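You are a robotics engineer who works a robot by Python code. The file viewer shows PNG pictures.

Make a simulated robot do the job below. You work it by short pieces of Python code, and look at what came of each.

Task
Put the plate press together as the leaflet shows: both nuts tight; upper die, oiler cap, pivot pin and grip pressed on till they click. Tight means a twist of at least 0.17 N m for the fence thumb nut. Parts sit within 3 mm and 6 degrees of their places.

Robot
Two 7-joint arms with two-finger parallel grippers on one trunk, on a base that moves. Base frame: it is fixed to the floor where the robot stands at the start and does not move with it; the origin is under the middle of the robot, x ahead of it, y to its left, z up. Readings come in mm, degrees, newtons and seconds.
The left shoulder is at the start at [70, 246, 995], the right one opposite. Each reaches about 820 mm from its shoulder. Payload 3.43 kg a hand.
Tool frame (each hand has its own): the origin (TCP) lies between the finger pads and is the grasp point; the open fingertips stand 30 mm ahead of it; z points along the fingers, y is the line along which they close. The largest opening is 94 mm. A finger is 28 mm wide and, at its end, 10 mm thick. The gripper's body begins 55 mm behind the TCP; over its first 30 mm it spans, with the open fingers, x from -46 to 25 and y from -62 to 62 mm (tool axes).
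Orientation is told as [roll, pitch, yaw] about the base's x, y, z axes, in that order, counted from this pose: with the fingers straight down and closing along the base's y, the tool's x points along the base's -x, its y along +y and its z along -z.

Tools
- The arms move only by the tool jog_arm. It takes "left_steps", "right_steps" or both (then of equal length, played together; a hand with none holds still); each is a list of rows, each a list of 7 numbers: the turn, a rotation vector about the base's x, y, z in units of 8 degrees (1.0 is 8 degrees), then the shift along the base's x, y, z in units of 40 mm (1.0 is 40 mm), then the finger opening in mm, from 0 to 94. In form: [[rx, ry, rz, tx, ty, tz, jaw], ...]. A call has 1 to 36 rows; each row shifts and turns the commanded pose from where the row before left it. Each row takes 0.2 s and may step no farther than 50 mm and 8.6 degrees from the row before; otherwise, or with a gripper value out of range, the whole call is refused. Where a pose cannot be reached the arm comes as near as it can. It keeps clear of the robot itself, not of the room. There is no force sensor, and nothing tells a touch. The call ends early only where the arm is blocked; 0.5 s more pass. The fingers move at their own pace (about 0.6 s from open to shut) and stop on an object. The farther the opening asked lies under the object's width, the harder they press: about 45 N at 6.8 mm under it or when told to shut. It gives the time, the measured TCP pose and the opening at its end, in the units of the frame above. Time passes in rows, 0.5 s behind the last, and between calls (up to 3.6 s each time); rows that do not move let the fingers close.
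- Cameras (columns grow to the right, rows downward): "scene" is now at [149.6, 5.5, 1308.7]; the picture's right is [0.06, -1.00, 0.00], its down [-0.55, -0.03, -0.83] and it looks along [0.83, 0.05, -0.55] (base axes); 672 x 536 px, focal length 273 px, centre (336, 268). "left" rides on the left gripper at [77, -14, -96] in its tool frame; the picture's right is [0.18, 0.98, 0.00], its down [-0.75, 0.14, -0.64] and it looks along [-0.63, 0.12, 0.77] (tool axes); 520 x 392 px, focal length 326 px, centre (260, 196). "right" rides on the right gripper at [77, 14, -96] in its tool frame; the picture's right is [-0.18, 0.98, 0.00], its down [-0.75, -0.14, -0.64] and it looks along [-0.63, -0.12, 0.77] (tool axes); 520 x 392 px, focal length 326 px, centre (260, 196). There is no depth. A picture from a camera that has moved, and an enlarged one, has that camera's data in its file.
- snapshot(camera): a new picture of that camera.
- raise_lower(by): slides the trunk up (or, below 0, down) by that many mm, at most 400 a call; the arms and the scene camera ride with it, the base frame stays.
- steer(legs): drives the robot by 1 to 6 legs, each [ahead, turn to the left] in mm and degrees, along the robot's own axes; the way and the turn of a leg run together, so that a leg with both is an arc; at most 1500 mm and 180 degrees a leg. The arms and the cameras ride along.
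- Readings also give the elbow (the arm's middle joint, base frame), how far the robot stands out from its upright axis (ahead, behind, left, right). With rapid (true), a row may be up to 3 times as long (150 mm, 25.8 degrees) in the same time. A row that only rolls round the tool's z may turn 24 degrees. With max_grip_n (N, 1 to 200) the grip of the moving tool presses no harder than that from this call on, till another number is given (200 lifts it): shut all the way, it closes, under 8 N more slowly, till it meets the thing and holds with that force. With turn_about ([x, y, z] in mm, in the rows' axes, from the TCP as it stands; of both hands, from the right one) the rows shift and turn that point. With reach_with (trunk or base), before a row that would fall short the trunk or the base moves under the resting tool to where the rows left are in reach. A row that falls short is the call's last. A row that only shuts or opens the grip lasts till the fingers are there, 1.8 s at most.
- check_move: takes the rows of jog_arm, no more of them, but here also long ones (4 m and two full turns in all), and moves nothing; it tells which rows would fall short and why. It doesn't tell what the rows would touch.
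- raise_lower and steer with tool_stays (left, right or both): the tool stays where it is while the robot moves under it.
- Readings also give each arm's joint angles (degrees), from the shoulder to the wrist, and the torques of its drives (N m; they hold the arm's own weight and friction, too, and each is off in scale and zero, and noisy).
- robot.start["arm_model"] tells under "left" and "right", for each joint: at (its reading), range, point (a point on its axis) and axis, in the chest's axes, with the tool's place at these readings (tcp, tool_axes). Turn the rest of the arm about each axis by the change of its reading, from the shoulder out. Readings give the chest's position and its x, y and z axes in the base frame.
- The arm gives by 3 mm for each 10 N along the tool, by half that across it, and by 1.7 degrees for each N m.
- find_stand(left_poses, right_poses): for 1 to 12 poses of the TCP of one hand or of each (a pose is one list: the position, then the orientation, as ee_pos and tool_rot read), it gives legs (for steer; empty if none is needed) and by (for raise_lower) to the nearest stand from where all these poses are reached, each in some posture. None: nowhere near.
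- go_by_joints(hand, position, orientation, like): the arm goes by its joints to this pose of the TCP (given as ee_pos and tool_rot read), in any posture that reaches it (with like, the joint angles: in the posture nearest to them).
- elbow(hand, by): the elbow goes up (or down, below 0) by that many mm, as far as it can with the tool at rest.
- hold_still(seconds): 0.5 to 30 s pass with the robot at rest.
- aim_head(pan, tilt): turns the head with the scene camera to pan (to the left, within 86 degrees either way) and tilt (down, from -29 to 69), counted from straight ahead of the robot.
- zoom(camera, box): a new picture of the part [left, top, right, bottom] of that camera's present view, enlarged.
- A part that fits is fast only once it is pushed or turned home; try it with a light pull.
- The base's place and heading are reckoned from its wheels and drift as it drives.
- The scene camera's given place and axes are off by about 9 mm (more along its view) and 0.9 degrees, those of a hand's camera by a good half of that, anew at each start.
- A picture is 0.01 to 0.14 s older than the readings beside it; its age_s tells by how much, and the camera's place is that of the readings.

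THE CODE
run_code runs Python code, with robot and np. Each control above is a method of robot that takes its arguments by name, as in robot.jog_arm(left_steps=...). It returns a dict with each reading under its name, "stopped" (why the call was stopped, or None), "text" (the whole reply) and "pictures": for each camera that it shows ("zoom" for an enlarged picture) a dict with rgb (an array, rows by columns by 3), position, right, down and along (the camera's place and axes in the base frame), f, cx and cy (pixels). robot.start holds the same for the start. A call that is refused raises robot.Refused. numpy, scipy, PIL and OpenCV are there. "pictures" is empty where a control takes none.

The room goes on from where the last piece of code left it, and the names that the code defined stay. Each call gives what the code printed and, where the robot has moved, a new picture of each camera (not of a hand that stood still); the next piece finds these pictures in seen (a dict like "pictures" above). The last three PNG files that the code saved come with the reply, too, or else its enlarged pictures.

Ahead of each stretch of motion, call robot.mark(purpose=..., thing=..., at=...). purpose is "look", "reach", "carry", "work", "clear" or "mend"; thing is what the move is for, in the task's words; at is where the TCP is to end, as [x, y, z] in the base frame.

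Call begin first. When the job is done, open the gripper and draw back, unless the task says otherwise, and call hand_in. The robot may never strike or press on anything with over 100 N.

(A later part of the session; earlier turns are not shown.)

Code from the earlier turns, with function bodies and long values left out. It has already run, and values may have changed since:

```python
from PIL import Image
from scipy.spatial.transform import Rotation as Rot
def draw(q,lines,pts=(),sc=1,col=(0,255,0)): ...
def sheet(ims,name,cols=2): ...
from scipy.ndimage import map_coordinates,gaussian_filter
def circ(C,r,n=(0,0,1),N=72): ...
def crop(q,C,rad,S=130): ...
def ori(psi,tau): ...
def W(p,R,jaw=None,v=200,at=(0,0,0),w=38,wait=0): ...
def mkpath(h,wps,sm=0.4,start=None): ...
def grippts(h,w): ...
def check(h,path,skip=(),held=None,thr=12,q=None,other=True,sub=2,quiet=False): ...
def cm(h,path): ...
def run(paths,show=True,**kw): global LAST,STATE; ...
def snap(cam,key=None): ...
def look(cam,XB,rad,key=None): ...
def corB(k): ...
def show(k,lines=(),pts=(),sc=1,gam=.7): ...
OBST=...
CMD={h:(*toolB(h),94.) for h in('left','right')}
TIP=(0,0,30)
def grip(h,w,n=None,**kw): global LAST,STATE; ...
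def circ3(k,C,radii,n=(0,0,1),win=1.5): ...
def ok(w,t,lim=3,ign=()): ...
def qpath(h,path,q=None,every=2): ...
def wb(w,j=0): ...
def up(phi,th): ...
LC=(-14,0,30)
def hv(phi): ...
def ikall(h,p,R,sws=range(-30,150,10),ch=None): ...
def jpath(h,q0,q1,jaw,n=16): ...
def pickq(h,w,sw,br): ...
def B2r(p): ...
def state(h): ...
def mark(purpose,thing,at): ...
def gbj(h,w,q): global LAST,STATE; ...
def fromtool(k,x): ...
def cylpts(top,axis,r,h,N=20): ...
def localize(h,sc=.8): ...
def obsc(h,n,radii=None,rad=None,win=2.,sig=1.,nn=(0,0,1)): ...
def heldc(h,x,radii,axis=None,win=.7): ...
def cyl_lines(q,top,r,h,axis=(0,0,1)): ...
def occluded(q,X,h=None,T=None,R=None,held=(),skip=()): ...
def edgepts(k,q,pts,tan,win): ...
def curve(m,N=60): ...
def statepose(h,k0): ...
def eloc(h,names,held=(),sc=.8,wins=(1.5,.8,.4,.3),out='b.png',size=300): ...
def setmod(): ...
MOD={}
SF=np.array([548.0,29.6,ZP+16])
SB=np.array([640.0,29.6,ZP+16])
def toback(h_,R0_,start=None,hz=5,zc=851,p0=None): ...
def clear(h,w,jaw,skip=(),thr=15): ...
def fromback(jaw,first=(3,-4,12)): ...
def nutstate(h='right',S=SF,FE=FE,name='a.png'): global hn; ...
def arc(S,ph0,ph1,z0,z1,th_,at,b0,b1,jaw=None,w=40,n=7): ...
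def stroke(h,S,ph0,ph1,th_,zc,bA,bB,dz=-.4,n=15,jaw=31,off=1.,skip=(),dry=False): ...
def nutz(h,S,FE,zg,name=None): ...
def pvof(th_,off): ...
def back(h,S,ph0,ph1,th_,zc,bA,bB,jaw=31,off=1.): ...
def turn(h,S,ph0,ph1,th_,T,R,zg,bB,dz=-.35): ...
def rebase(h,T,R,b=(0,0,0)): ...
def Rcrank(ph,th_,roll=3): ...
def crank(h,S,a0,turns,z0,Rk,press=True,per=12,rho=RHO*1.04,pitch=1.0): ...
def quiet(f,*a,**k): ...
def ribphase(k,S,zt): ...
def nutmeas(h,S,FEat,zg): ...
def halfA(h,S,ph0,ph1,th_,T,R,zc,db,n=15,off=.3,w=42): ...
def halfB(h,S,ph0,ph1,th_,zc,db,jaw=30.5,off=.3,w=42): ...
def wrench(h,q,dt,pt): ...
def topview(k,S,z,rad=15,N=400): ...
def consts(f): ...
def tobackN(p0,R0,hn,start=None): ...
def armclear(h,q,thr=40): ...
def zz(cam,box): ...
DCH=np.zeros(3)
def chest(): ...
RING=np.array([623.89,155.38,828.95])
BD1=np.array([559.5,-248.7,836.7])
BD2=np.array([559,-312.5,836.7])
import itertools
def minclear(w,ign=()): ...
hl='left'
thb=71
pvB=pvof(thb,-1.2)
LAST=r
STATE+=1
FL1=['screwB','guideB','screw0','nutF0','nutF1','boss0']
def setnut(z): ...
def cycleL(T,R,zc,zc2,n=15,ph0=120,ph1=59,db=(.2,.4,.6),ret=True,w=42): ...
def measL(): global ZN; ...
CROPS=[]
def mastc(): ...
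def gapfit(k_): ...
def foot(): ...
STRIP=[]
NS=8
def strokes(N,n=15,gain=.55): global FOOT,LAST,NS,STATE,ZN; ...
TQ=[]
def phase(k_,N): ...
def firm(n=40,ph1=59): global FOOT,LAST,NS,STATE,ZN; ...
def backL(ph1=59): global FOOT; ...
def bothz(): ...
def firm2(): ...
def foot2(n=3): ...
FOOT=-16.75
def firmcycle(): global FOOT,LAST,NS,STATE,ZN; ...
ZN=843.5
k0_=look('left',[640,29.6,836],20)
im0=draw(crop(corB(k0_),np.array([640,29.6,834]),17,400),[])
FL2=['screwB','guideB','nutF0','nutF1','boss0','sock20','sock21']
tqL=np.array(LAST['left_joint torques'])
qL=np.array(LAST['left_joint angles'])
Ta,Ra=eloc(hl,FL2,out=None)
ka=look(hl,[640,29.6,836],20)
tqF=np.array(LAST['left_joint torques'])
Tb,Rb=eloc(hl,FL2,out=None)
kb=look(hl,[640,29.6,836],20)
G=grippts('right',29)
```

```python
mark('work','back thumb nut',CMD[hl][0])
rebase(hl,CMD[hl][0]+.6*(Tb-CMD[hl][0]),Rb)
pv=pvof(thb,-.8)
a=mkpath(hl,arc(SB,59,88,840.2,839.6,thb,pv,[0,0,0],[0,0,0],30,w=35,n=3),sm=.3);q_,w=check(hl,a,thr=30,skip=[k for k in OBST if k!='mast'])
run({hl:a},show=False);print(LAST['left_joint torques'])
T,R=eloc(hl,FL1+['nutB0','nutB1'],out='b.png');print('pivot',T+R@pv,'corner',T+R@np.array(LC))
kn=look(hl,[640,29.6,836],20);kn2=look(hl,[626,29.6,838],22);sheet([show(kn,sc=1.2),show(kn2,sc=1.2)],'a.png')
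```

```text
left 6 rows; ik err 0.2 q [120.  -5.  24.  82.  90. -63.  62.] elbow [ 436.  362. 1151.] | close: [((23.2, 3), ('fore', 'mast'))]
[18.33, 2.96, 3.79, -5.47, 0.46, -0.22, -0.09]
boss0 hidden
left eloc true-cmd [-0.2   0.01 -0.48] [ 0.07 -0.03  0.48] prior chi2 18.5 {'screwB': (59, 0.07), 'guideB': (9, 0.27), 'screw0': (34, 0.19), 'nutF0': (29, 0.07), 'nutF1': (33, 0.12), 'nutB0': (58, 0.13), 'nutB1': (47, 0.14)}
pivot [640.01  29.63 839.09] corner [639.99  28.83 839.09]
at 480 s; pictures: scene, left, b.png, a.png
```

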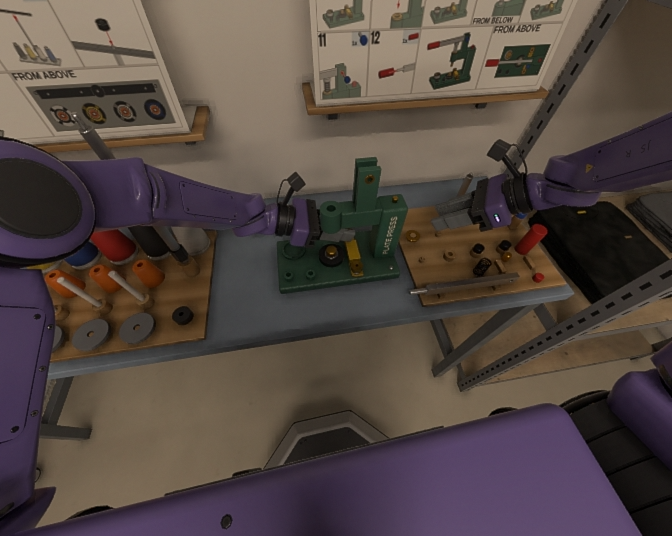

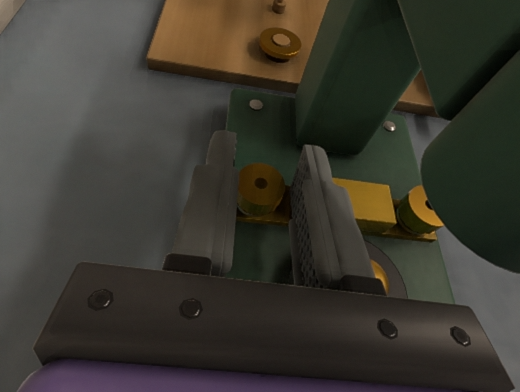

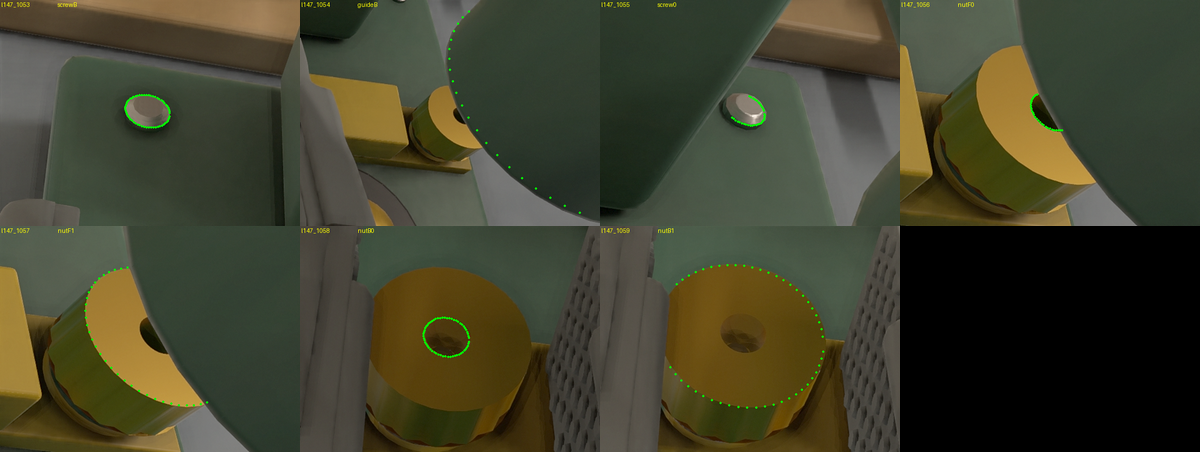

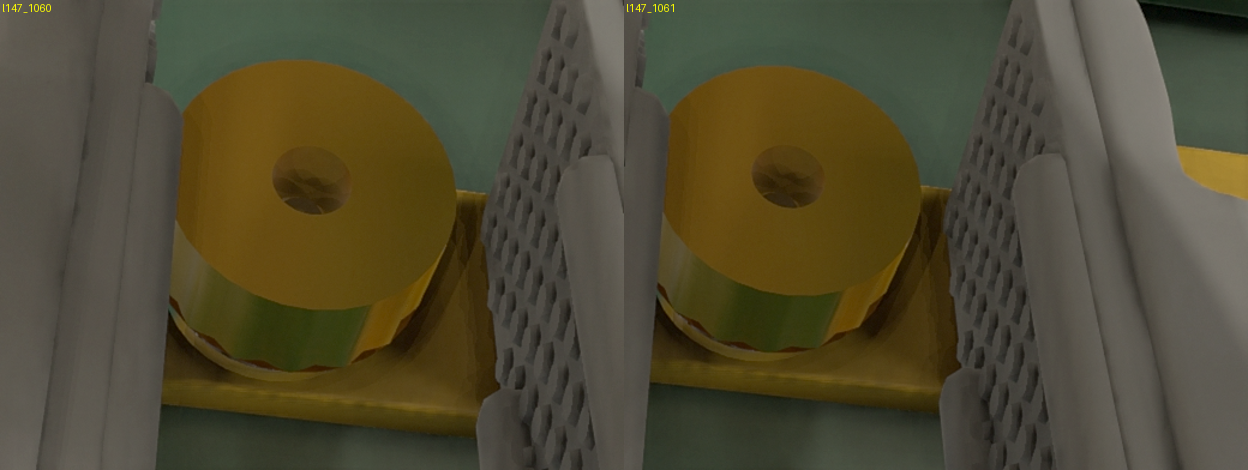

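```python
rebase(hl,T,R);p,Rc,j=CMD[hl];pv2=Rc.T@(np.r_[SB[:2],839.1]-p)
wps=[W(np.r_[SB[:2],z_]-b_,up(ph,thb),0,at=pv2,w=26,v=20) for ph,z_,b_ in [(80,838.5,[0,.1,0]),(70,838.0,[.1,.3,0]),(63,837,[.2,.4,0]),(57,835.8,[.2,.4,0])]]
a=[CMD[hl]]+mkpath(hl,wps,sm=.3,start=(p,Rc,0.));t=cm(hl,a)
if t.startswith('every'):
    run({hl:a},show=False,max_grip_n=45);state(hl)
    tqL=np.array(LAST['left_joint torques']);qL=np.array(LAST['left_joint angles']);print(tqL,LAST['left_tool_rot'])
    Ta,Ra=eloc(hl,FL2,out=None);print('corner',Ta+Ra@np.array(LC));ka=look(hl,[640,29.6,836],20);print(phase(ka,(16,18)),phase(kb,(16,18)))
    sheet([draw(crop(corB(k_),np.array([640,29.6,834]),17,400),[]) for k_ in (kb,ka)],'b.png',cols=2)
```

```text
every row is in reach
left cmd [652.2  48.6 858.8] [237. -71.  -0.] err cam [ 6.  12.3  5.6] ee [ 6.1 11.1  4.3] [ 0.3 -0.4  0.7] grip 0.1 q [94, -12, 27, 29, 76, -110, 102] elbow [ 453.  326. 1027.]
[ 12.41 -13.91   5.27  -0.16   0.91   1.22  -0.14] [-0.9, 70.7, 81.8]
left eloc true-cmd [3.08 5.67 3.17] [ 0.08 -0.3   0.52] prior chi2 174.4 {'screwB': (14, 0.09), 'guideB': (2, 0.06), 'nutF0': (11, 0.1), 'nutF1': (6, 0.18), 'boss0': (16, 0.12), 'sock20': (20, 0.12), 'sock21': (12, 0.18)}
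corner [642.59  34.22 838.9 ]
[(16, np.float64(0.16), 2.1), (18, np.float64(0.16), 5.3)] [(16, np.float64(7.7), 1.4), (18, np.float64(4.79), 7.7)]
at 483 s; pictures: scene, left, b.png
```

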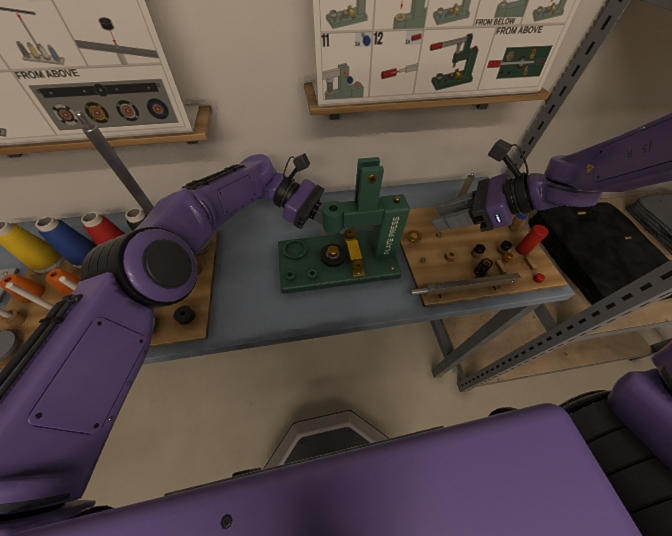

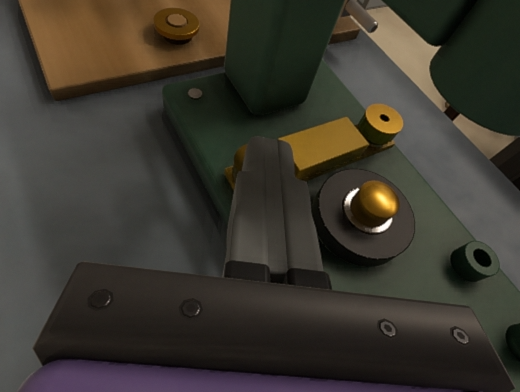

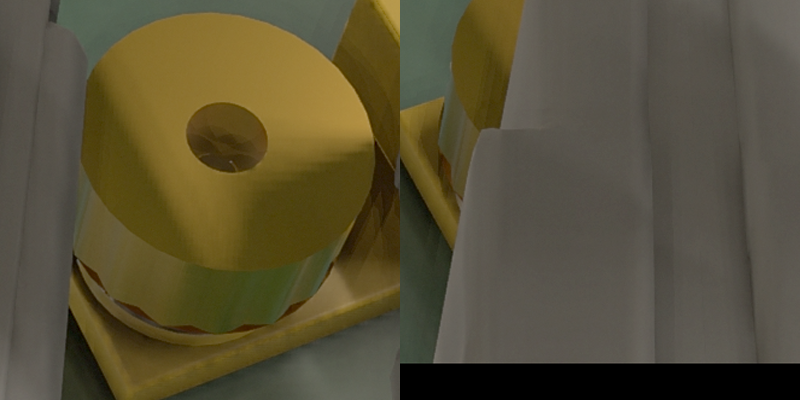

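```python
mark('mend','back thumb nut',CMD[hl][0]+hv(57)*16+[0,0,6])
p,Rc,j=CMD[hl];d=hv(57)*16+[0,0,6]
a=mkpath(hl,[W(p+d,Rc,0,v=35),W(p+d,Rc,30,wait=.2)],sm=.1)
print([(x[0].round(1),x[2]) for x in a])
run({hl:a},show=False);state(hl);print(LAST['left_joint torques'],LAST['robot x, y, heading'])
T,R=eloc(hl,FL2,out='a.png');print('corner',T+R@np.array(LC));kc_=look(hl,[640,29.6,836],20);print(phase(kc_,(16,18)),phase(kb,(16,18)));bothz()
sheet([draw(crop(corB(k_),np.array([640,29.6,834]),17,400),[]) for k_ in (kb,kc_)],'b.png',cols=2)
```

```text
[(array([652.2,  48.6, 858.8]), 0.0), (array([655. ,  52.9, 860.7]), 0.0), (array([658.4,  58.3, 863.1]), 0.0), (array([660.9,  62. , 864.8]), 4.26), (array([660.9,  62. , 864.8]), 30.0)]
left cmd [660.9  62.  864.8] [237. -71.  -0.] err cam [ 2.8 -1.6 -0.8] ee [ 0.6 -2.1  0.1] [0.1 0.1 0.8] grip 29.9 q [92, -12, 28, 26, 76, -113, 104] elbow [ 456.  323. 1017.]
[21.32, 0.35, 2.31, -6.12, 0.68, 0.31, -0.1] [41.8, 171.6, 27.4]
left eloc true-cmd [ 0.74 -0.37 -0.31] [0.21 0.16 0.72] prior chi2 35.1 {'screwB': (59, 0.15), 'guideB': (4, 0.07), 'nutF0': (59, 0.05), 'nutF1': (59, 0.06), 'boss0': (28, 0.07), 'sock20': (59, 0.15), 'sock21': (59, 0.09)}
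corner [648.84  41.61 841.48]
[(16, np.float64(5.72), 1.1), (18, np.float64(3.72), 7.8)] [(16, np.float64(7.7), 1.4), (18, np.float64(4.79), 7.7)]
[array([547.95,  29.72, 843.65]), array([639.83,  29.76, 843.69])] pivot [649.4  42.6 841.5]
at 484 s; pictures: scene, left, a.png, b.png
```

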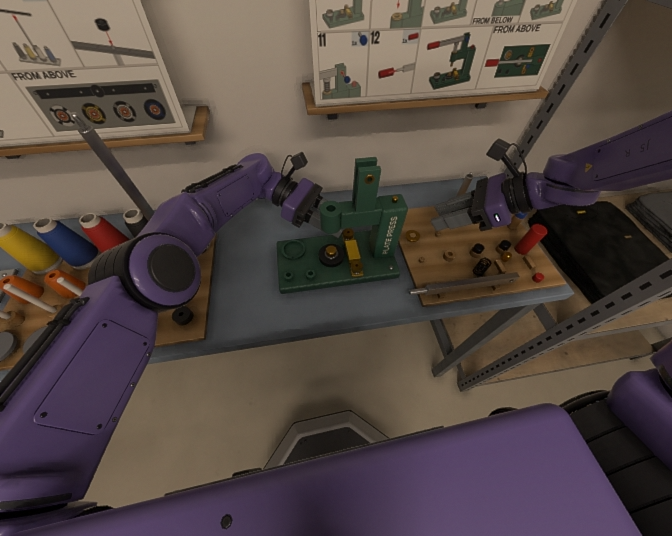

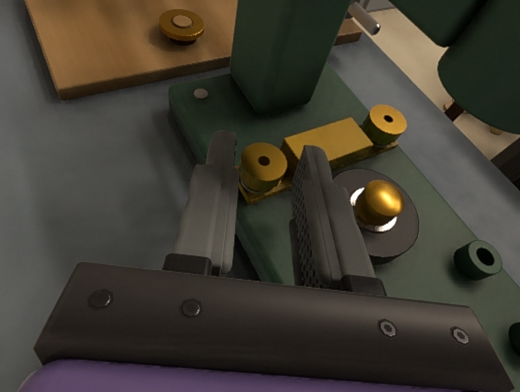

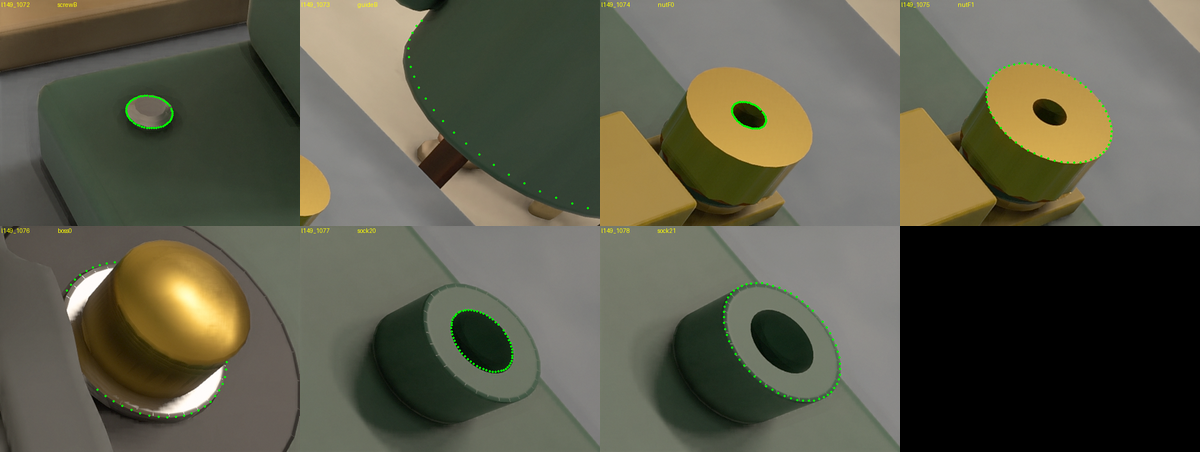

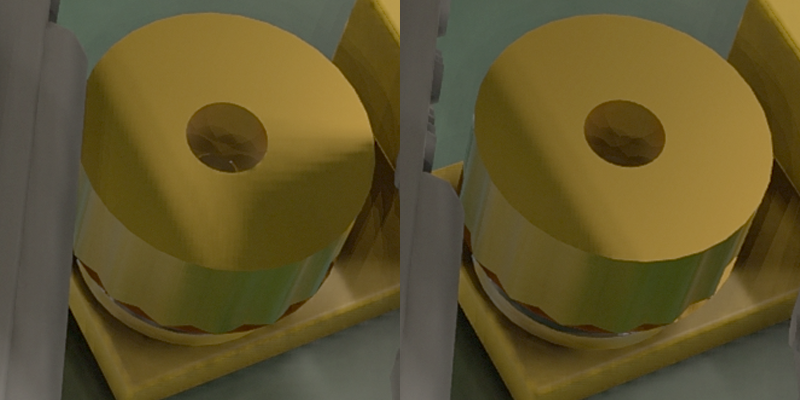

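```python
setnut(843.65);rebase(hl,CMD[hl][0]+.7*(T-CMD[hl][0]),R);pv=pvof(thb,-3.2)
wA=W(np.r_[SB[:2],839.8],up(70,thb),30,at=pv,v=30,w=25)
mark('work','back thumb nut',wA['p'])
a=mkpath(hl,[W(np.r_[SB[:2],840.8]+hv(63)*6,up(63,thb),30,at=pv,v=35,w=25),wA],sm=.3)
run({hl:a},show=False);print(LAST['left_joint torques'])
T,R=eloc(hl,FL2+['nutB0','nutB1'],out=None);print('pivot',T+R@pv,'corner',T+R@np.array(LC))
kd=look(hl,[640,29.6,836],20);print(phase(kd,(16,18)));sheet([show(kd,sc=1.2)],'a.png')
```

```text
[20.2, 2.08, 3.22, -6.01, 0.63, 0.01, -0.11]
left eloc true-cmd [-0.25  0.66  0.41] [0.39 0.18 0.62] prior chi2 34.8 {'screwB': (37, 0.18), 'guideB': (16, 0.25), 'nutF0': (59, 0.02), 'nutF1': (59, 0.05), 'boss0': (8, 0.08), 'sock20': (19, 0.03), 'sock21': (20, 0.11), 'nutB0': (59, 0.04), 'nutB1': (48, 0.06)}
pivot [639.89  30.35 840.1 ] corner [638.83  27.33 840.08]
[(16, np.float64(7.96), 0.4), (18, np.float64(4.67), 8.8)]
at 485 s; pictures: scene, left, a.png
```

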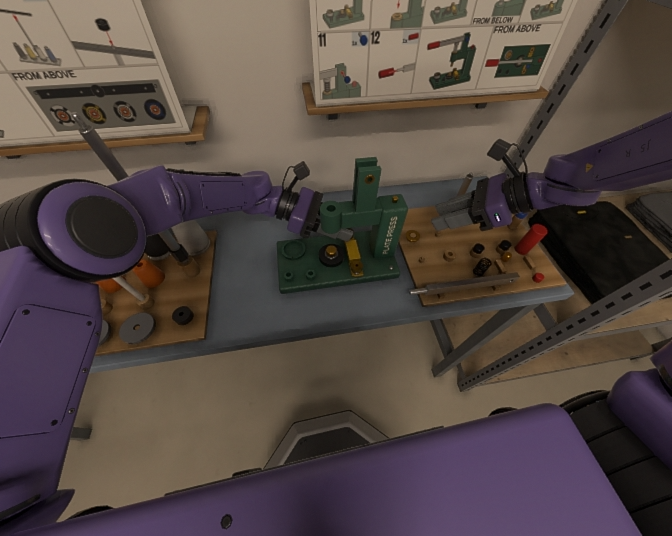

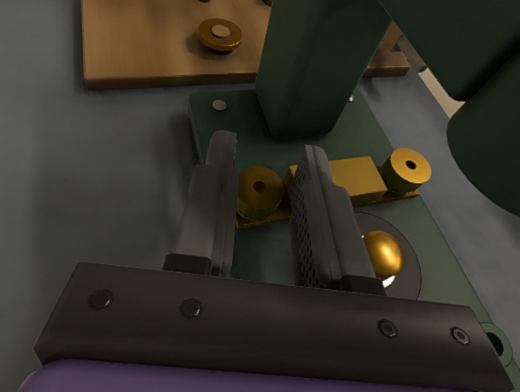

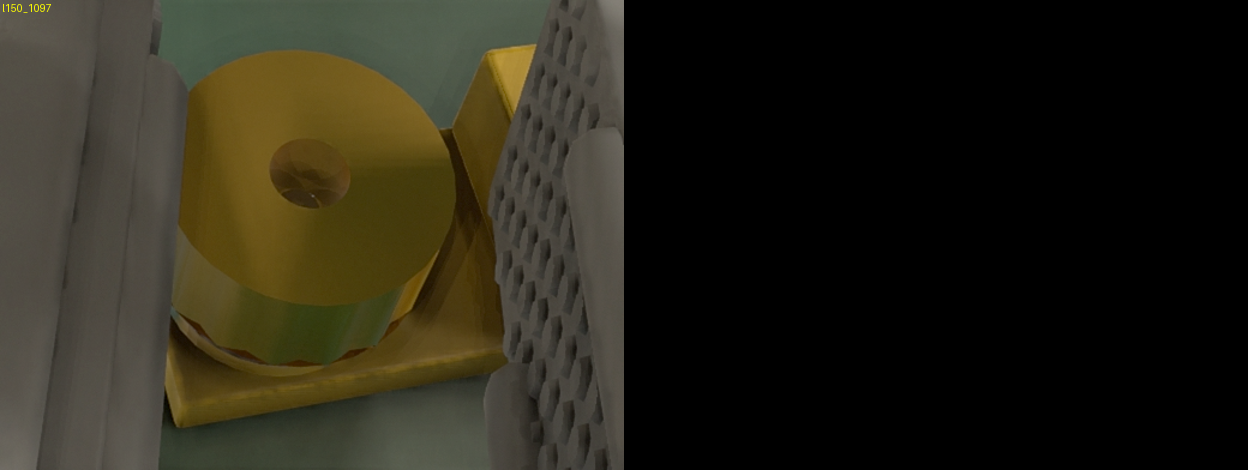

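```python
rebase(hl,T,R);p,Rc,j=CMD[hl];w1=W(np.r_[SB[:2],838.9],up(70,thb),at=pv)
a=[CMD[hl],(w1['p'],w1['R'],30.),(w1['p'],w1['R'],30.)]+mkpath(hl,[W(np.r_[SB[:2],838.3]-[0,.2,0],up(59,thb),0,at=pv,w=16)],sm=.2,start=wb(w1,0.))
run({hl:a},show=False,max_grip_n=45);state(hl)
tqL=np.array(LAST['left_joint torques']);qL=np.array(LAST['left_joint angles']);print(tqL,LAST['left_tool_rot'])
base=np.mean(TQ[:5],0);print(base,wrench(hl,qL,tqL-base,np.r_[SB[:2],842]))
Ta,Ra=eloc(hl,FL2,out=None);print('corner',Ta+Ra@np.array(LC));ka=look(hl,[640,29.6,836],20);print(phase(ka,(16,18)),phase(kb,(16,18)))
sheet([draw(crop(corB(k_),np.array([640,29.6,834]),17,400),[]) for k_ in (kb,ka)],'b.png',cols=2)
```

```text
left cmd [650.6  47.1 861.3] [239. -71.  -0.] err cam [ 1.  -0.6  1. ] ee [1.1 0.1 0.6] [-0.1  0.5  0.7] grip 22.0 q [97, -11, 27, 37, 75, -103, 97] elbow [ 454.  327. 1048.]
[19.39  0.38  2.57 -6.8   0.42  0.45 -0.12] [0.8, 71.3, 85.3]
[20.75 -1.06  4.12 -6.95  1.18  0.56 -0.26] (array([-0.35,  3.43, -2.75,  0.35]), array([0.66, 0.74, 0.68, 0.08]))
left eloc true-cmd [-0.45  0.06  0.74] [0.12 0.43 0.66] prior chi2 35.8 {'screwB': (59, 0.17), 'guideB': (3, 0.01), 'nutF0': (59, 0.04), 'nutF1': (59, 0.06), 'boss0': (32, 0.11), 'sock20': (59, 0.15), 'sock21': (50, 0.07)}
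corner [637.97  26.62 839.09]
[(16, np.float64(4.45), 0.2), (18, np.float64(3.85), 8.8)] [(16, np.float64(7.7), 1.4), (18, np.float64(4.79), 7.7)]
at 488 s; pictures: scene, left, b.png
```

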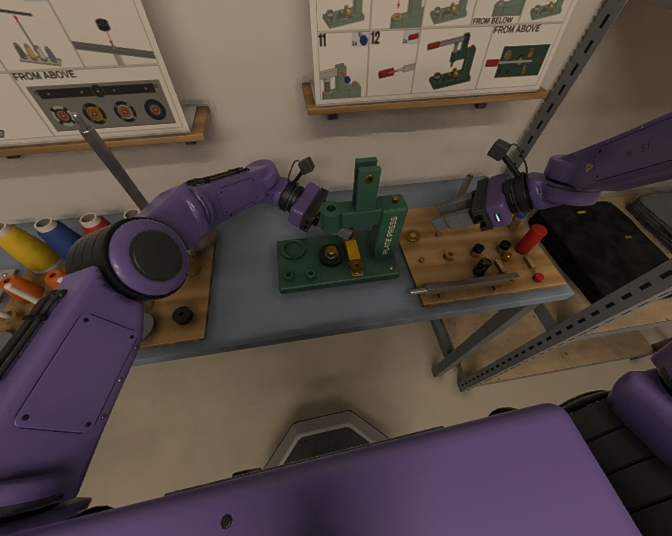

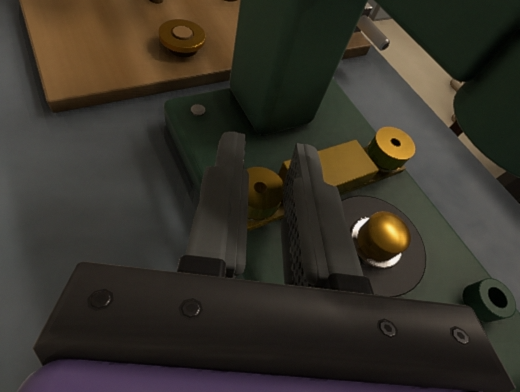

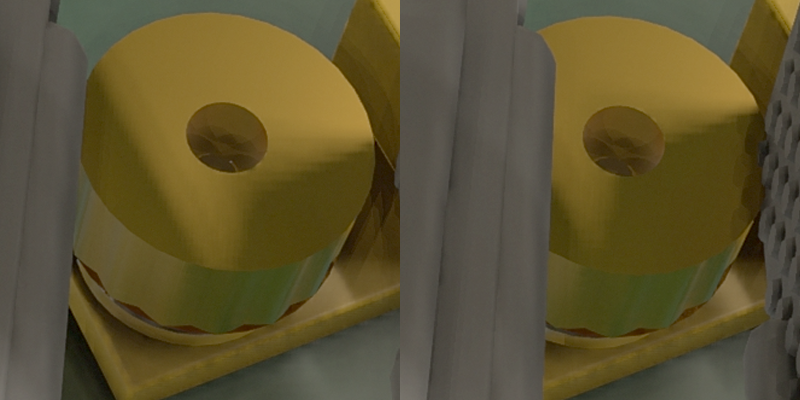

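```python
p,Rc,j=CMD[hl]
wps=[W(p+[0,0,1.2],Rc,29,v=20,wait=.25),W(p+hv(59)*8+[0,0,10],Rc,30,v=45),W([648,90,865],up(85,66),32,at=TIP,v=130),W([620,150,888],up(116,57),34,at=TIP,v=160),W([570,215,900],up(128,45),36,at=TIP,v=170),W([520,290,905],up(128,32),40,at=TIP,v=170)]
pl=mkpath(hl,wps);pl=[pl[0]]+[(x[0],x[1],max(29.,x[2])) for x in pl[1:]]
ql,w=check(hl,pl,thr=22);t=cm(hl,pl);qpath(hl,pl,every=3)
```

```text
left 18 rows; ik err 21.2 q [170.  28.  11. 134.   1. -25. 138.] elbow [ 239.  516. 1285.] | close: [((-13.8, 8), ('fore', 'mast')), ((-6.6, 10), ('wrist', 'mast')), ((-0.7, 1), ('tip', 'fenceBlk')), ((-0.2, 8), ('wrist', 'cones')), ((2.1, 1), ('tip', 'nutB')), ((7.6, 1), ('fing', 'nutB')), ((11.5, 1), ('tip', 'washB')), ((11.6, 1), ('tip', 'studB')), ((12.0, 1), ('fing', 'dringP')), ((12.3, 1), ('tip', 'fenceP')), ((14.3, 1), ('tip', 'dringP')), ((14.7, 1), ('fing', 'fenceBlk')), ((16.5, 1), ('tip', 'plate')), ((16.8, 6), ('tip', 'ldieP')), ((18.3, 1), ('fing', 'studB')), ((19.1, 1), ('fing', 'washB')), ((19.5, 1), ('fing', 'fenceP')), ((19.6, 6), ('tip', 'boss')), ((19.8, 5), ('fing', 'ldieP')), ((21.4, 1), ('fing', 'boss'))]
left hand would fall short: row 17, 18 (row 17: joint 1, 7 at its end (1 is at the shoulder); short by 7.0 mm and 1.0 degrees; another posture of the arm reaches the last pose; with reach_with the robot looks for a place from which the rows are in reach)
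3 [653.  51. 867.] [239. -71.   0.] [  97.  -11.   28.   36.   75. -105.   98.] [ 454.  327. 1044.] 0
6 [652.  95. 875.] [256. -68.   0.] [116.  -2.  22.  70.  76. -80.  78.] [ 441.  376. 1137.] 0
9 [634. 139. 888.] [277. -63.   1.] [133.   5.  19.  98.  85. -55.  62.] [ 399.  408. 1212.] 0
12 [602. 180. 906.] [297. -55.   0.] [149.   8.  18. 119. 100. -34.  48.] [ 338.  424. 1268.] 0
15 [544. 251. 924.] [308. -41.   0.] [169.   9.  12. 134.  75. -22.  76.] [ 250.  428. 1311.] 0
18 [510. 303. 930.] [308. -32.  -0.] [170.  28.  11. 134.   1. -25. 138.] [ 239.  516. 1285.] 21
at 488 s; pictures: scene
```

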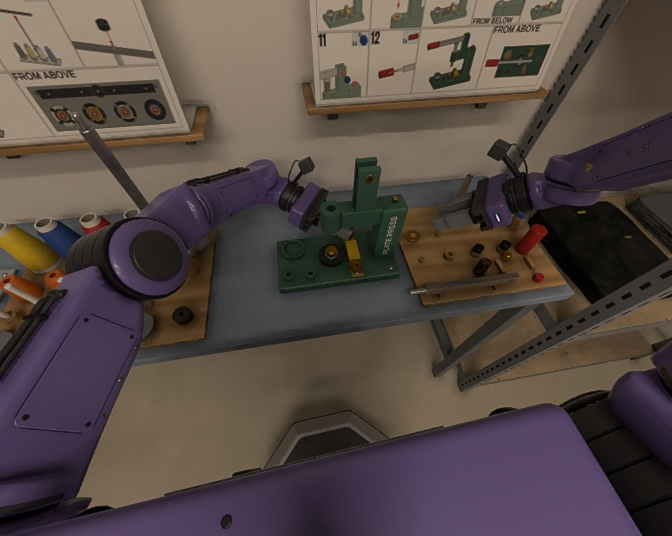

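```python
wps=[W(p+[0,0,1.5],Rc,29,v=20,wait=.25),W(np.r_[SB[:2],846]+hv(70)*3,up(70,71),31,at=pv,v=40),W(np.r_[SB[:2],847]+hv(92)*10,up(92,71),32,at=pv,v=60),W(np.r_[SB[:2],850]+hv(112)*35,up(112,71),34,at=pv,v=90),W(np.r_[SB[:2],863]+hv(116)*75,up(119,68),36,at=pv,v=130),W([610,160,892],up(122,58),40,at=TIP,v=160)]
pl=mkpath(hl,wps);pl=[pl[0]]+[(x[0],x[1],max(29.,x[2])) for x in pl[1:]]
ql,w=check(hl,pl,thr=22);t=cm(hl,pl)
if ok(w,t,lim=4,ign=('fenceBlk','nutB')) and minclear({k:v for k,v in w.items() if k[1]=='mast'})[0]>12:
    mark('clear','back thumb nut',pl[-1][0]);run({hl:pl})
```

```text
left 15 rows; ik err 0.2 q [146.  21.  24. 124. 112. -21.  24.] elbow [ 342.  482. 1248.] | close: [((-0.6, 1), ('tip', 'fenceBlk')), ((2.1, 1), ('tip', 'nutB')), ((7.2, 11), ('tip', 'ldieP')), ((7.6, 1), ('fing', 'nutB')), ((8.2, 9), ('fing', 'ldieP')), ((11.5, 1), ('tip', 'washB')), ((11.7, 1), ('tip', 'studB')), ((12.0, 1), ('fing', 'dringP')), ((12.4, 1), ('tip', 'fenceP')), ((12.6, 7), ('body', 'guide')), ((14.3, 1), ('tip', 'dringP')), ((14.8, 1), ('fing', 'fenceBlk')), ((16.5, 1), ('tip', 'plate')), ((17.1, 5), ('fore', 'mast')), ((18.2, 10), ('tip', 'boss')), ((18.3, 1), ('fing', 'studB')), ((18.6, 6), ('conn', 'ring')), ((19.0, 9), ('fing', 'boss')), ((19.1, 1), ('fing', 'washB')), ((19.5, 1), ('fing', 'fenceP'))]
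every row is in reach
t 491.7 chest z 1033.3
left cmd [596.5 181.6 907.9] [302. -58.   0.] err cam [ 0.3  0.2 -2.9] ee [ 1.5 -1.7 -1.2] [0.1 0.1 0.5] grip 39.5 q [149, 14, 21, 124, 116, -27, 28] elbow [ 340.  451. 1262.]
at 492 s; pictures: scene, left
```

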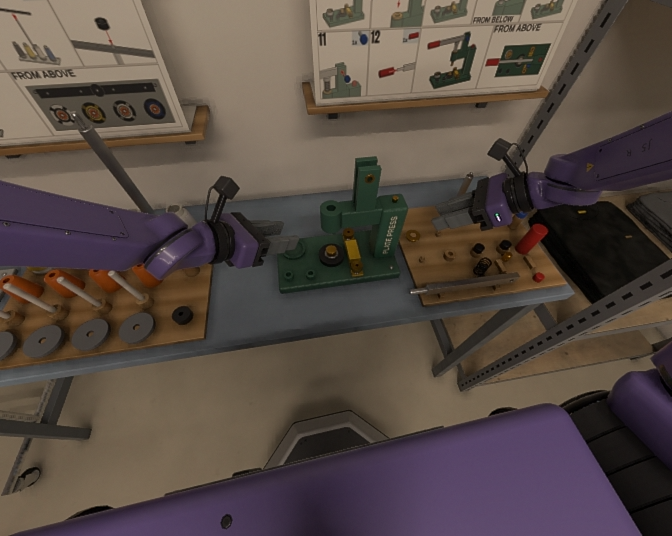

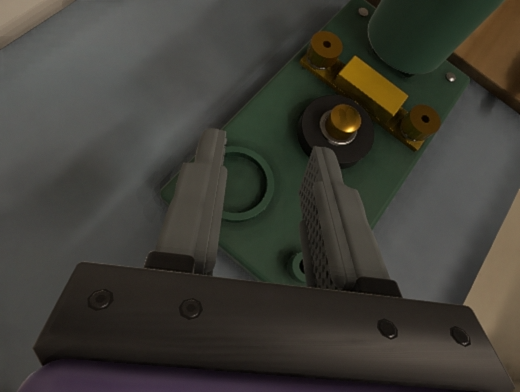

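```python
T,R=eloc(hl,['boss0','ring0','ring1','screwB','screw0','guideB'],out=None);ims=[]
for S_,zg in ((SF,843.6),(SB,843.6)):
    k=look(hl,np.r_[S_[:2],zg-7],20);q=corB(k);C2,r2,sc_=circ3(k,np.r_[S_[:2],zg],[12.28,3.36],win=1.5);o=q['position'];d=C2-o;s=((S_[:2]-o[:2])@d[:2])/(d[:2]@d[:2]);print(C2,r2,o+s*d)
    ims.append(show(k,sc=1.2))
sheet(ims,'a.png')
S1=np.array([554.09,170.34,834.07]);S2=np.array([550.09,125.44,834.07]);GU=np.array([594,75.55,965.]);OIL=np.array([593.6,-39.9,973])
def tab(h,name,w,sws=(0,15,30,45,60,75),br=None):
    out=[]
    for s,q,m in ikall(h,w['p'],w['R'],list(sws)):
        if abs(q[2])<110 and (br is None or q[5]*br>0) and m>4: out.append('%d:%s'%(s,' '.join('%d'%x for x in q)))
    print(name,' | '.join(out))
DCH[:]=[0,0,220]
for br in (1,-1):
  print('branch',br)
  tab('right','bd1',W(np.r_[BD1[:2],826.5],up(175,30),at=pvof(30,0)),br=br)
  tab('right','front',W([525,-60,880],up(165,25),at=TIP),br=br)
  tab('right','sock1',W(np.r_[S1[:2],836.5],up(185,30),at=pvof(30,0)),br=br)
  tab('right','ring',W(np.r_[RING[:2],832],up(175,25),at=pvof(25,4)),br=br)
  tab('right','oiler',W(np.r_[OIL[:2],968],up(200,25),at=pvof(25,0)),br=br)
  tab('right','guide',W(np.r_[GU[:2],966],up(180,30),at=pvof(30,0)),br=br)
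DCH[:]=0
```

```text
left eloc true-cmd [-0.83 -0.57 -1.33] [0.25 0.15 0.42] prior chi2 24.4 {'boss0': (40, 0.04), 'ring0': (35, 0.1), 'ring1': (35, 0.04), 'screwB': (59, 0.05), 'screw0': (59, 0.06), 'guideB': (19, 0.29)}
[548.14  29.93 843.6 ] [12.22  3.32] [548.06  29.59 843.27]
[639.79  29.79 843.6 ] [12.28  3.33] [639.84  29.56 843.37]
branch 1
bd1 15:123 38 -8 116 -16 30 147 | 30:125 51 -3 116 -1 30 120 | 45:125 65 2 116 11 33 94 | 60:118 78 16 116 18 39 72
front 15:127 3 12 132 27 40 151 | 30:123 17 17 132 29 49 133 | 45:118 30 24 132 27 60 117 | 60:109 43 33 132 22 70 102 | 75:94 54 49 132 15 81 88
sock1 30:110 -15 33 102 46 47 123 | 45:103 -5 40 102 38 58 111 | 60:94 3 48 102 30 68 99 | 75:84 10 58 102 20 78 88
ring 30:106 -12 31 87 69 42 104 | 45:99 -3 40 87 57 53 98 | 60:91 4 50 87 45 64 89 | 75:82 10 62 87 33 74 80
oiler 0:146 -2 3 125 -56 7 -140 | 15:144 11 9 125 54 8 99 | 30:141 25 15 125 66 21 72 | 45:135 38 23 125 62 35 59 | 60:125 50 35 125 55 49 49 | 75:108 60 55 125 47 63 38
guide 0:145 -17 23 119 69 17 128 | 15:139 -4 28 119 65 31 116 | 30:132 6 34 119 59 44 105 | 45:123 17 42 119 50 58 95 | 60:112 26 52 119 41 71 84 | 75:98 33 65 119 30 84 73
branch -1
bd1 45:125 65 2 116 -151 -33 -67 | 60:118 78 16 116 -141 -39 -87
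front 0:130 -10 8 132 -143 -31 11 | 15:127 3 12 132 -131 -40 -7 | 30:123 17 17 132 -124 -49 -20 | 45:118 30 24 132 -120 -60 -29 | 60:109 43 33 132 -118 -70 -37 | 75:94 54 49 132 -118 -81 -44
sock1 30:110 -15 33 102 -108 -47 -32 | 45:103 -5 40 102 -109 -58 -37 | 60:94 3 48 102 -112 -68 -42 | 75:84 10 58 102 -115 -78 -47
ring 30:106 -12 31 87 -88 -42 -53 | 45:99 -3 40 87 -94 -53 -53 | 60:91 4 50 87 -99 -64 -55 | 75:82 10 62 87 -104 -74 -57
oiler 0:146 -2 3 125 127 -7 43 | 15:144 11 9 125 -120 -8 -75 | 30:141 25 15 125 -102 -21 -96 | 45:135 38 23 125 -99 -35 -101 | 60:125 50 35 125 -98 -49 -104 | 75:108 60 55 125 -97 -63 -107
guide 0:145 -17 23 119 -101 -17 -42 | 15:139 -4 28 119 -98 -31 -47 | 30:132 6 34 119 -97 -44 -50 | 45:123 17 42 119 -98 -58 -53 | 60:112 26 52 119 -99 -71 -55 | 75:98 33 65 119 -100 -84 -57
at 492 s; pictures: a.png
```

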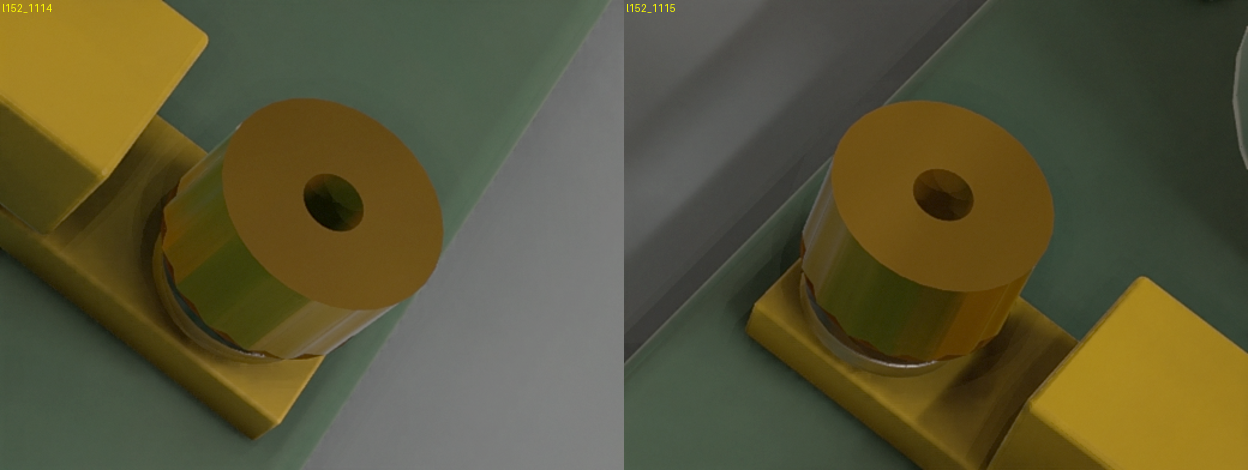

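```python
OBST['nutB']=('c',640,29.6,12.3,829,843.5)
mark('reach','black die',BD1+[-10,0,20])
z0=LAST['chest position'][2]
r=robot.raise_lower(by=215,tool_stays='right');LAST=r;STATE+=1;dz=r['chest position'][2]-z0;print(r['stopped'],dz,r['trunk travel left (down, up)'] if 'trunk travel left (down, up)' in r else '')
CMD[hl]=(CMD[hl][0]+[0,0,dz],CMD[hl][1],CMD[hl][2]);state('right');state(hl)
h='right';q1=np.array(LAST['right_joint angles']);res=[]
for phd,thd,sw in itertools.product((175,190,205),(20,26,32),(45,55,65)):
    wp_=W(np.r_[BD1[:2],826.5]+[-2,0,26],up(phd,thd),at=pvof(thd,1))
    try: qp=pickq(h,wp_,sw,1)
    except IndexError: continue
    pj,qs=jpath(h,q1,qp,34,n=10);q_,w_=quiet(check,h,pj,qs=qs,thr=25,other=False)
    res.append((np.abs(qp-q1).max().round(),phd,thd,sw,qp.round().tolist(),minclear(w_)))
for r_ in sorted(res,key=lambda x:x[0]): print(r_)
for ps in (90,135,180,225,270): tab('left','insert psi%d'%ps,W([594,75.5,1150],ori(ps,0)),sws=(0,20,40,60,80,100))
```

```text
None 216.0 [-829.0, 11.0]
right cmd [ 598.1 -171.   912.5] [ 58. -48.  -0.] err cam [-0.5  2.2 -1.6] ee [ 1.1  2.4 -2.4] [0.2 0.1 0.2] grip 33.8 q [124, 39, -9, 103, 79, -45, 35] elbow [ 397. -283. 1350.]
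left cmd [ 596.5  181.6 1123.9] [302. -58.   0.] err cam [ 0.8 -1.6 -1.7] ee [-0.1 -1.1 -2.4] [0.1 0.3 0.6] grip 39.5 q [149, 14, 21, 124, 116, -28, 29] elbow [ 339.  447. 1476.]
(np.float64(53.0), 205, 32, 45, [146.0, 69.0, -15.0, 115.0, 48.0, 8.0, 41.0], (17.6, ('tip', 'bd1')))
(np.float64(60.0), 205, 26, 45, [142.0, 66.0, -9.0, 114.0, 71.0, 15.0, 18.0], (17.6, ('tip', 'bd1')))
(np.float64(61.0), 205, 32, 55, [156.0, 77.0, -20.0, 115.0, 63.0, 16.0, 15.0], (17.6, ('tip', 'bd1')))
(np.float64(66.0), 190, 32, 45, [144.0, 67.0, -13.0, 119.0, 14.0, 20.0, 83.0], (7.9, ('tip', 'bd1')))
(np.float64(67.0), 190, 26, 45, [141.0, 65.0, -8.0, 117.0, 40.0, 22.0, 60.0], (14.2, ('tip', 'bd1')))
(np.float64(67.0), 205, 20, 45, [138.0, 64.0, -3.0, 112.0, 80.0, 22.0, 8.0], (17.6, ('tip', 'bd1')))
(np.float64(69.0), 205, 26, 55, [146.0, 75.0, -9.0, 114.0, 70.0, 23.0, 8.0], (17.6, ('tip', 'bd1')))
(np.float64(70.0), 190, 32, 55, [151.0, 76.0, -16.0, 119.0, 27.0, 25.0, 60.0], (15.5, ('tip', 'bd1')))
(np.float64(71.0), 190, 20, 45, [137.0, 63.0, -2.0, 115.0, 61.0, 26.0, 41.0], (16.3, ('tip', 'bd1')))
(np.float64(74.0), 190, 26, 55, [144.0, 74.0, -6.0, 117.0, 45.0, 29.0, 44.0], (16.5, ('tip', 'bd1')))
(np.float64(76.0), 205, 20, 55, [138.0, 73.0, 1.0, 112.0, 74.0, 31.0, 4.0], (16.9, ('tip', 'bd1')))
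(np.float64(77.0), 175, 20, 45, [135.0, 61.0, -0.0, 116.0, 49.0, 32.0, 65.0], (10.7, ('tip', 'bd1')))
(np.float64(77.0), 175, 26, 45, [137.0, 63.0, -4.0, 119.0, 30.0, 32.0, 81.0], (4.3, ('tip', 'bd1')))
(np.float64(77.0), 205, 26, 65, [156.0, 84.0, -13.0, 114.0, 66.0, 32.0, 1.0], (17.6, ('tip', 'bd1')))
(np.float64(79.0), 190, 20, 55, [137.0, 72.0, 2.0, 115.0, 59.0, 34.0, 32.0], (16.2, ('tip', 'bd1')))
(np.float64(80.0), 175, 32, 45, [138.0, 65.0, -7.0, 122.0, 10.0, 34.0, 96.0], (-3.3, ('tip', 'bd1')))
(np.float64(81.0), 190, 26, 65, [149.0, 83.0, -7.0, 117.0, 46.0, 36.0, 32.0], (17.2, ('tip', 'bd1')))
(np.float64(83.0), 175, 26, 55, [138.0, 72.0, -1.0, 119.0, 33.0, 38.0, 67.0], (5.4, ('tip', 'bd1')))
(np.float64(83.0), 175, 32, 55, [141.0, 74.0, -6.0, 122.0, 16.0, 38.0, 80.0], (-0.1, ('tip', 'bd1')))
(np.float64(85.0), 175, 20, 55, [134.0, 70.0, 5.0, 116.0, 48.0, 40.0, 54.0], (9.9, ('tip', 'bd1')))
(np.float64(85.0), 205, 20, 65, [135.0, 81.0, 9.0, 112.0, 67.0, 40.0, -1.0], (15.8, ('tip', 'bd1')))
(np.float64(88.0), 175, 32, 65, [146.0, 83.0, -7.0, 122.0, 19.0, 42.0, 66.0], (4.5, ('tip', 'bd1')))
(np.float64(88.0), 190, 20, 65, [133.0, 80.0, 11.0, 115.0, 55.0, 43.0, 24.0], (14.6, ('tip', 'bd1')))
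(np.float64(90.0), 175, 26, 65, [136.0, 81.0, 5.0, 119.0, 33.0, 44.0, 55.0], (5.0, ('tip', 'bd1')))
(np.float64(93.0), 175, 20, 65, [128.0, 79.0, 16.0, 116.0, 45.0, 48.0, 45.0], (7.5, ('tip', 'bd1')))
insert psi90 20:138 -13 44 74 1 -79 -18 | 20:138 -13 44 74 135 79 115 | 40:128 -5 57 74 -15 -87 -5 | 40:128 -5 57 74 113 87 123 | 60:116 0 72 74 -29 -98 6 | 60:116 0 72 74 90 98 125 | 80:103 2 88 74 -39 -113 17 | 80:103 2 88 74 66 113 123 | 100:91 1 103 74 -45 -130 28 | 100:91 1 103 74 40 130 113
insert psi135 20:138 -13 44 74 1 -79 26 | 20:138 -13 44 74 135 79 160 | 40:128 -5 57 74 -15 -87 39 | 60:116 0 72 74 -29 -98 51 | 80:103 2 88 74 -39 -113 62 | 100:91 1 103 74 -45 -130 73 | 100:91 1 103 74 40 130 158
insert psi180 20:138 -13 44 74 1 -79 71 | 20:138 -13 44 74 135 79 -154 | 40:128 -5 57 74 -15 -87 84 | 40:128 -5 57 74 113 87 -146 | 60:116 0 72 74 -29 -98 96 | 60:116 0 72 74 90 98 -144 | 80:103 2 88 74 -39 -113 107 | 80:103 2 88 74 66 113 -146 | 100:91 1 103 74 -45 -130 118 | 100:91 1 103 74 40 130 -156
insert psi225 20:138 -13 44 74 1 -79 116 | 20:138 -13 44 74 135 79 -109 | 40:128 -5 57 74 -15 -87 129 | 40:128 -5 57 74 113 87 -101 | 60:116 0 72 74 -29 -98 141 | 60:116 0 72 74 90 98 -99 | 80:103 2 88 74 -39 -113 152 | 80:103 2 88 74 66 113 -101 | 100:91 1 103 74 -45 -130 163 | 100:91 1 103 74 40 130 -111
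insert psi270 20:138 -13 44 74 1 -79 161 | 20:138 -13 44 74 135 79 -64 | 40:128 -5 57 74 113 87 -56 | 60:116 0 72 74 90 98 -54 | 80:103 2 88 74 -39 -113 -162 | 80:103 2 88 74 66 113 -56 | 100:91 1 103 74 -45 -130 -151 | 100:91 1 103 74 40 130 -66
at 495 s; pictures: scene, left
```

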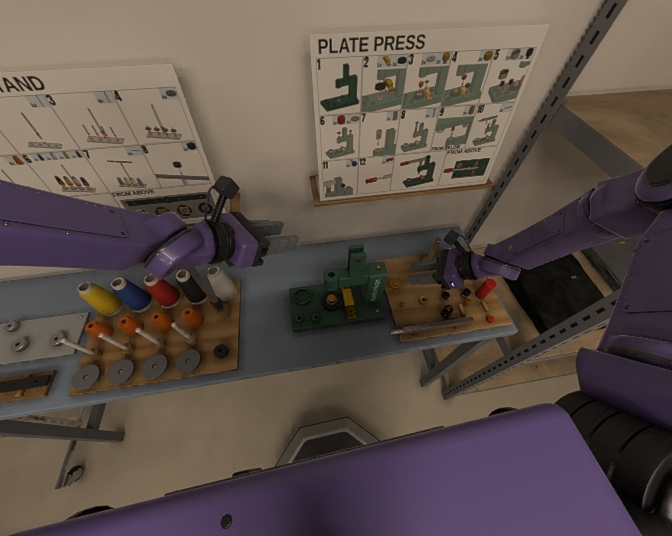

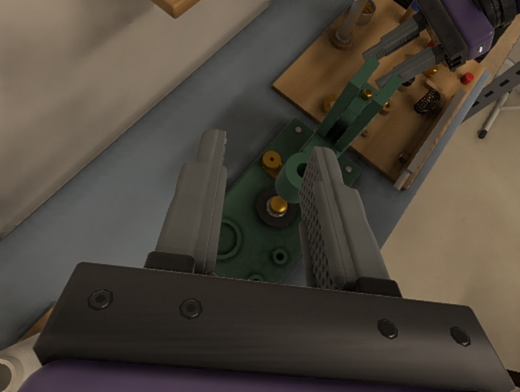

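```python
thd=26;phd=190;pvD=pvof(thd,1)
wpre=W(np.r_[BD1[:2],826.5]+[-2,0,26],up(phd,thd),at=pvD);qp=pickq(h,wpre,52,1)
pj,qs=jpath(h,q1,qp,34);q_,w=check(h,pj,qs=qs,thr=30)
if minclear(w)[0]>12:
    gbj(h,wpre,qp)
    MOD['bd1']=('c',BD1.copy(),10.6);MOD['bd2']=('c',BD2.copy(),10.6)
    k=snap(h);sheet([show(k,lines=[circ(BD1,10.6),circ(BD2,10.6)],sc=2)],'a.png',cols=1)
```

```text
right 16 rows; ik err 0.0 q [143.  71.  -7. 117.  44.  26.  48.] elbow [ 277. -378. 1303.] | close: [((15.8, 13), ('tip', 'bd1')), ((26.2, 16), ('tip', 'spring')), ((26.8, 16), ('fing', 'spring')), ((27.6, 12), ('elbow', 'shelf'))]
t 497.5 None
right cmd [ 556.  -249.   885.6] [ 10. -26.   0.] err cam [-1.2 -0.7  0.5] ee [ 0.2 -0.2 -0. ] [ 0.3  0.  -0.1] grip 33.8 q [144, 71, -7, 117, 46, 26, 47] elbow [ 275. -378. 1304.]
at 497 s; pictures: scene, right, a.png
```

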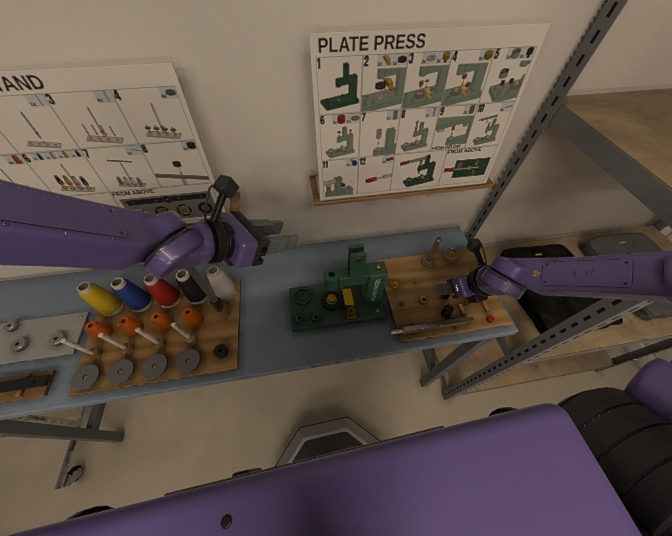

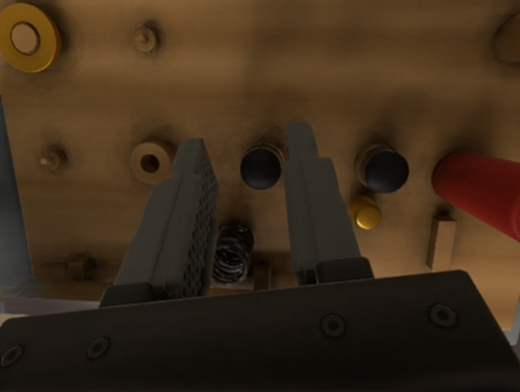

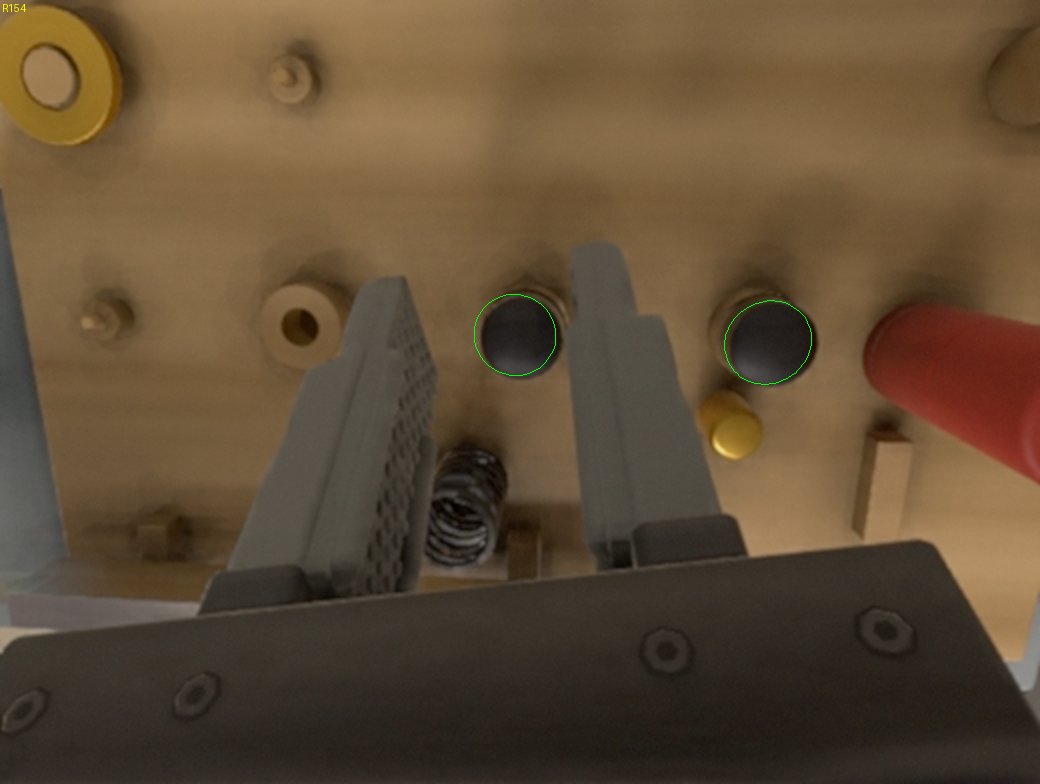

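```python
T,R=eloc(h,['bwash0'],out=None)
ims=[]
def meas(hh,C,radii,rad=None,win=2.0,n=(0,0,1),S=330,name=''):
    k=look(hh,np.array(C,float),rad or max(radii)*1.6);C2,r2,sc_=circ3(k,np.array(C,float),radii,n,win=win);print(name,C2.round(2),r2.round(2),'sc %.1f'%sc_)
    return C2,r2,k,draw(crop(corB(k),C2,rad or max(radii)*1.6,S),[circ(C2,r_,n) for r_ in r2])
for nm,C,rr_ in [('hold',[559.3,-184.7,824],[11.6,5.1]),('bd1',BD1,[10.6]),('bd2',BD2,[10.6]),('die',[533.5,-306.5,830],[7.5]),('spring',[511,-232,849],[11.8,8.8])]:
    C2,r2,k,im=meas(h,C,rr_,name=nm,win=2.5);ims.append(im);globals()['m_'+nm]=C2
sheet(ims,'a.png',cols=3)
```

```text
right eloc true-cmd [-0.42  0.06  0.53] [ 0.23  0.01 -0.08] prior chi2 5.4 {'bwash0': (42, 0.04)}
hold [ 559.12 -185.33  824.  ] [12.02  5.65] sc 4.4
bd1 [ 559.33 -249.57  836.7 ] [10.8] sc 6.8
bd2 [ 559.33 -313.3   836.7 ] [10.83] sc 6.9
die [ 533.6  -307.95  830.  ] [7.35] sc 3.6
spring [ 509.69 -230.87  849.  ] [11.65  8.93] sc 2.6
at 497 s; pictures: a.png
```

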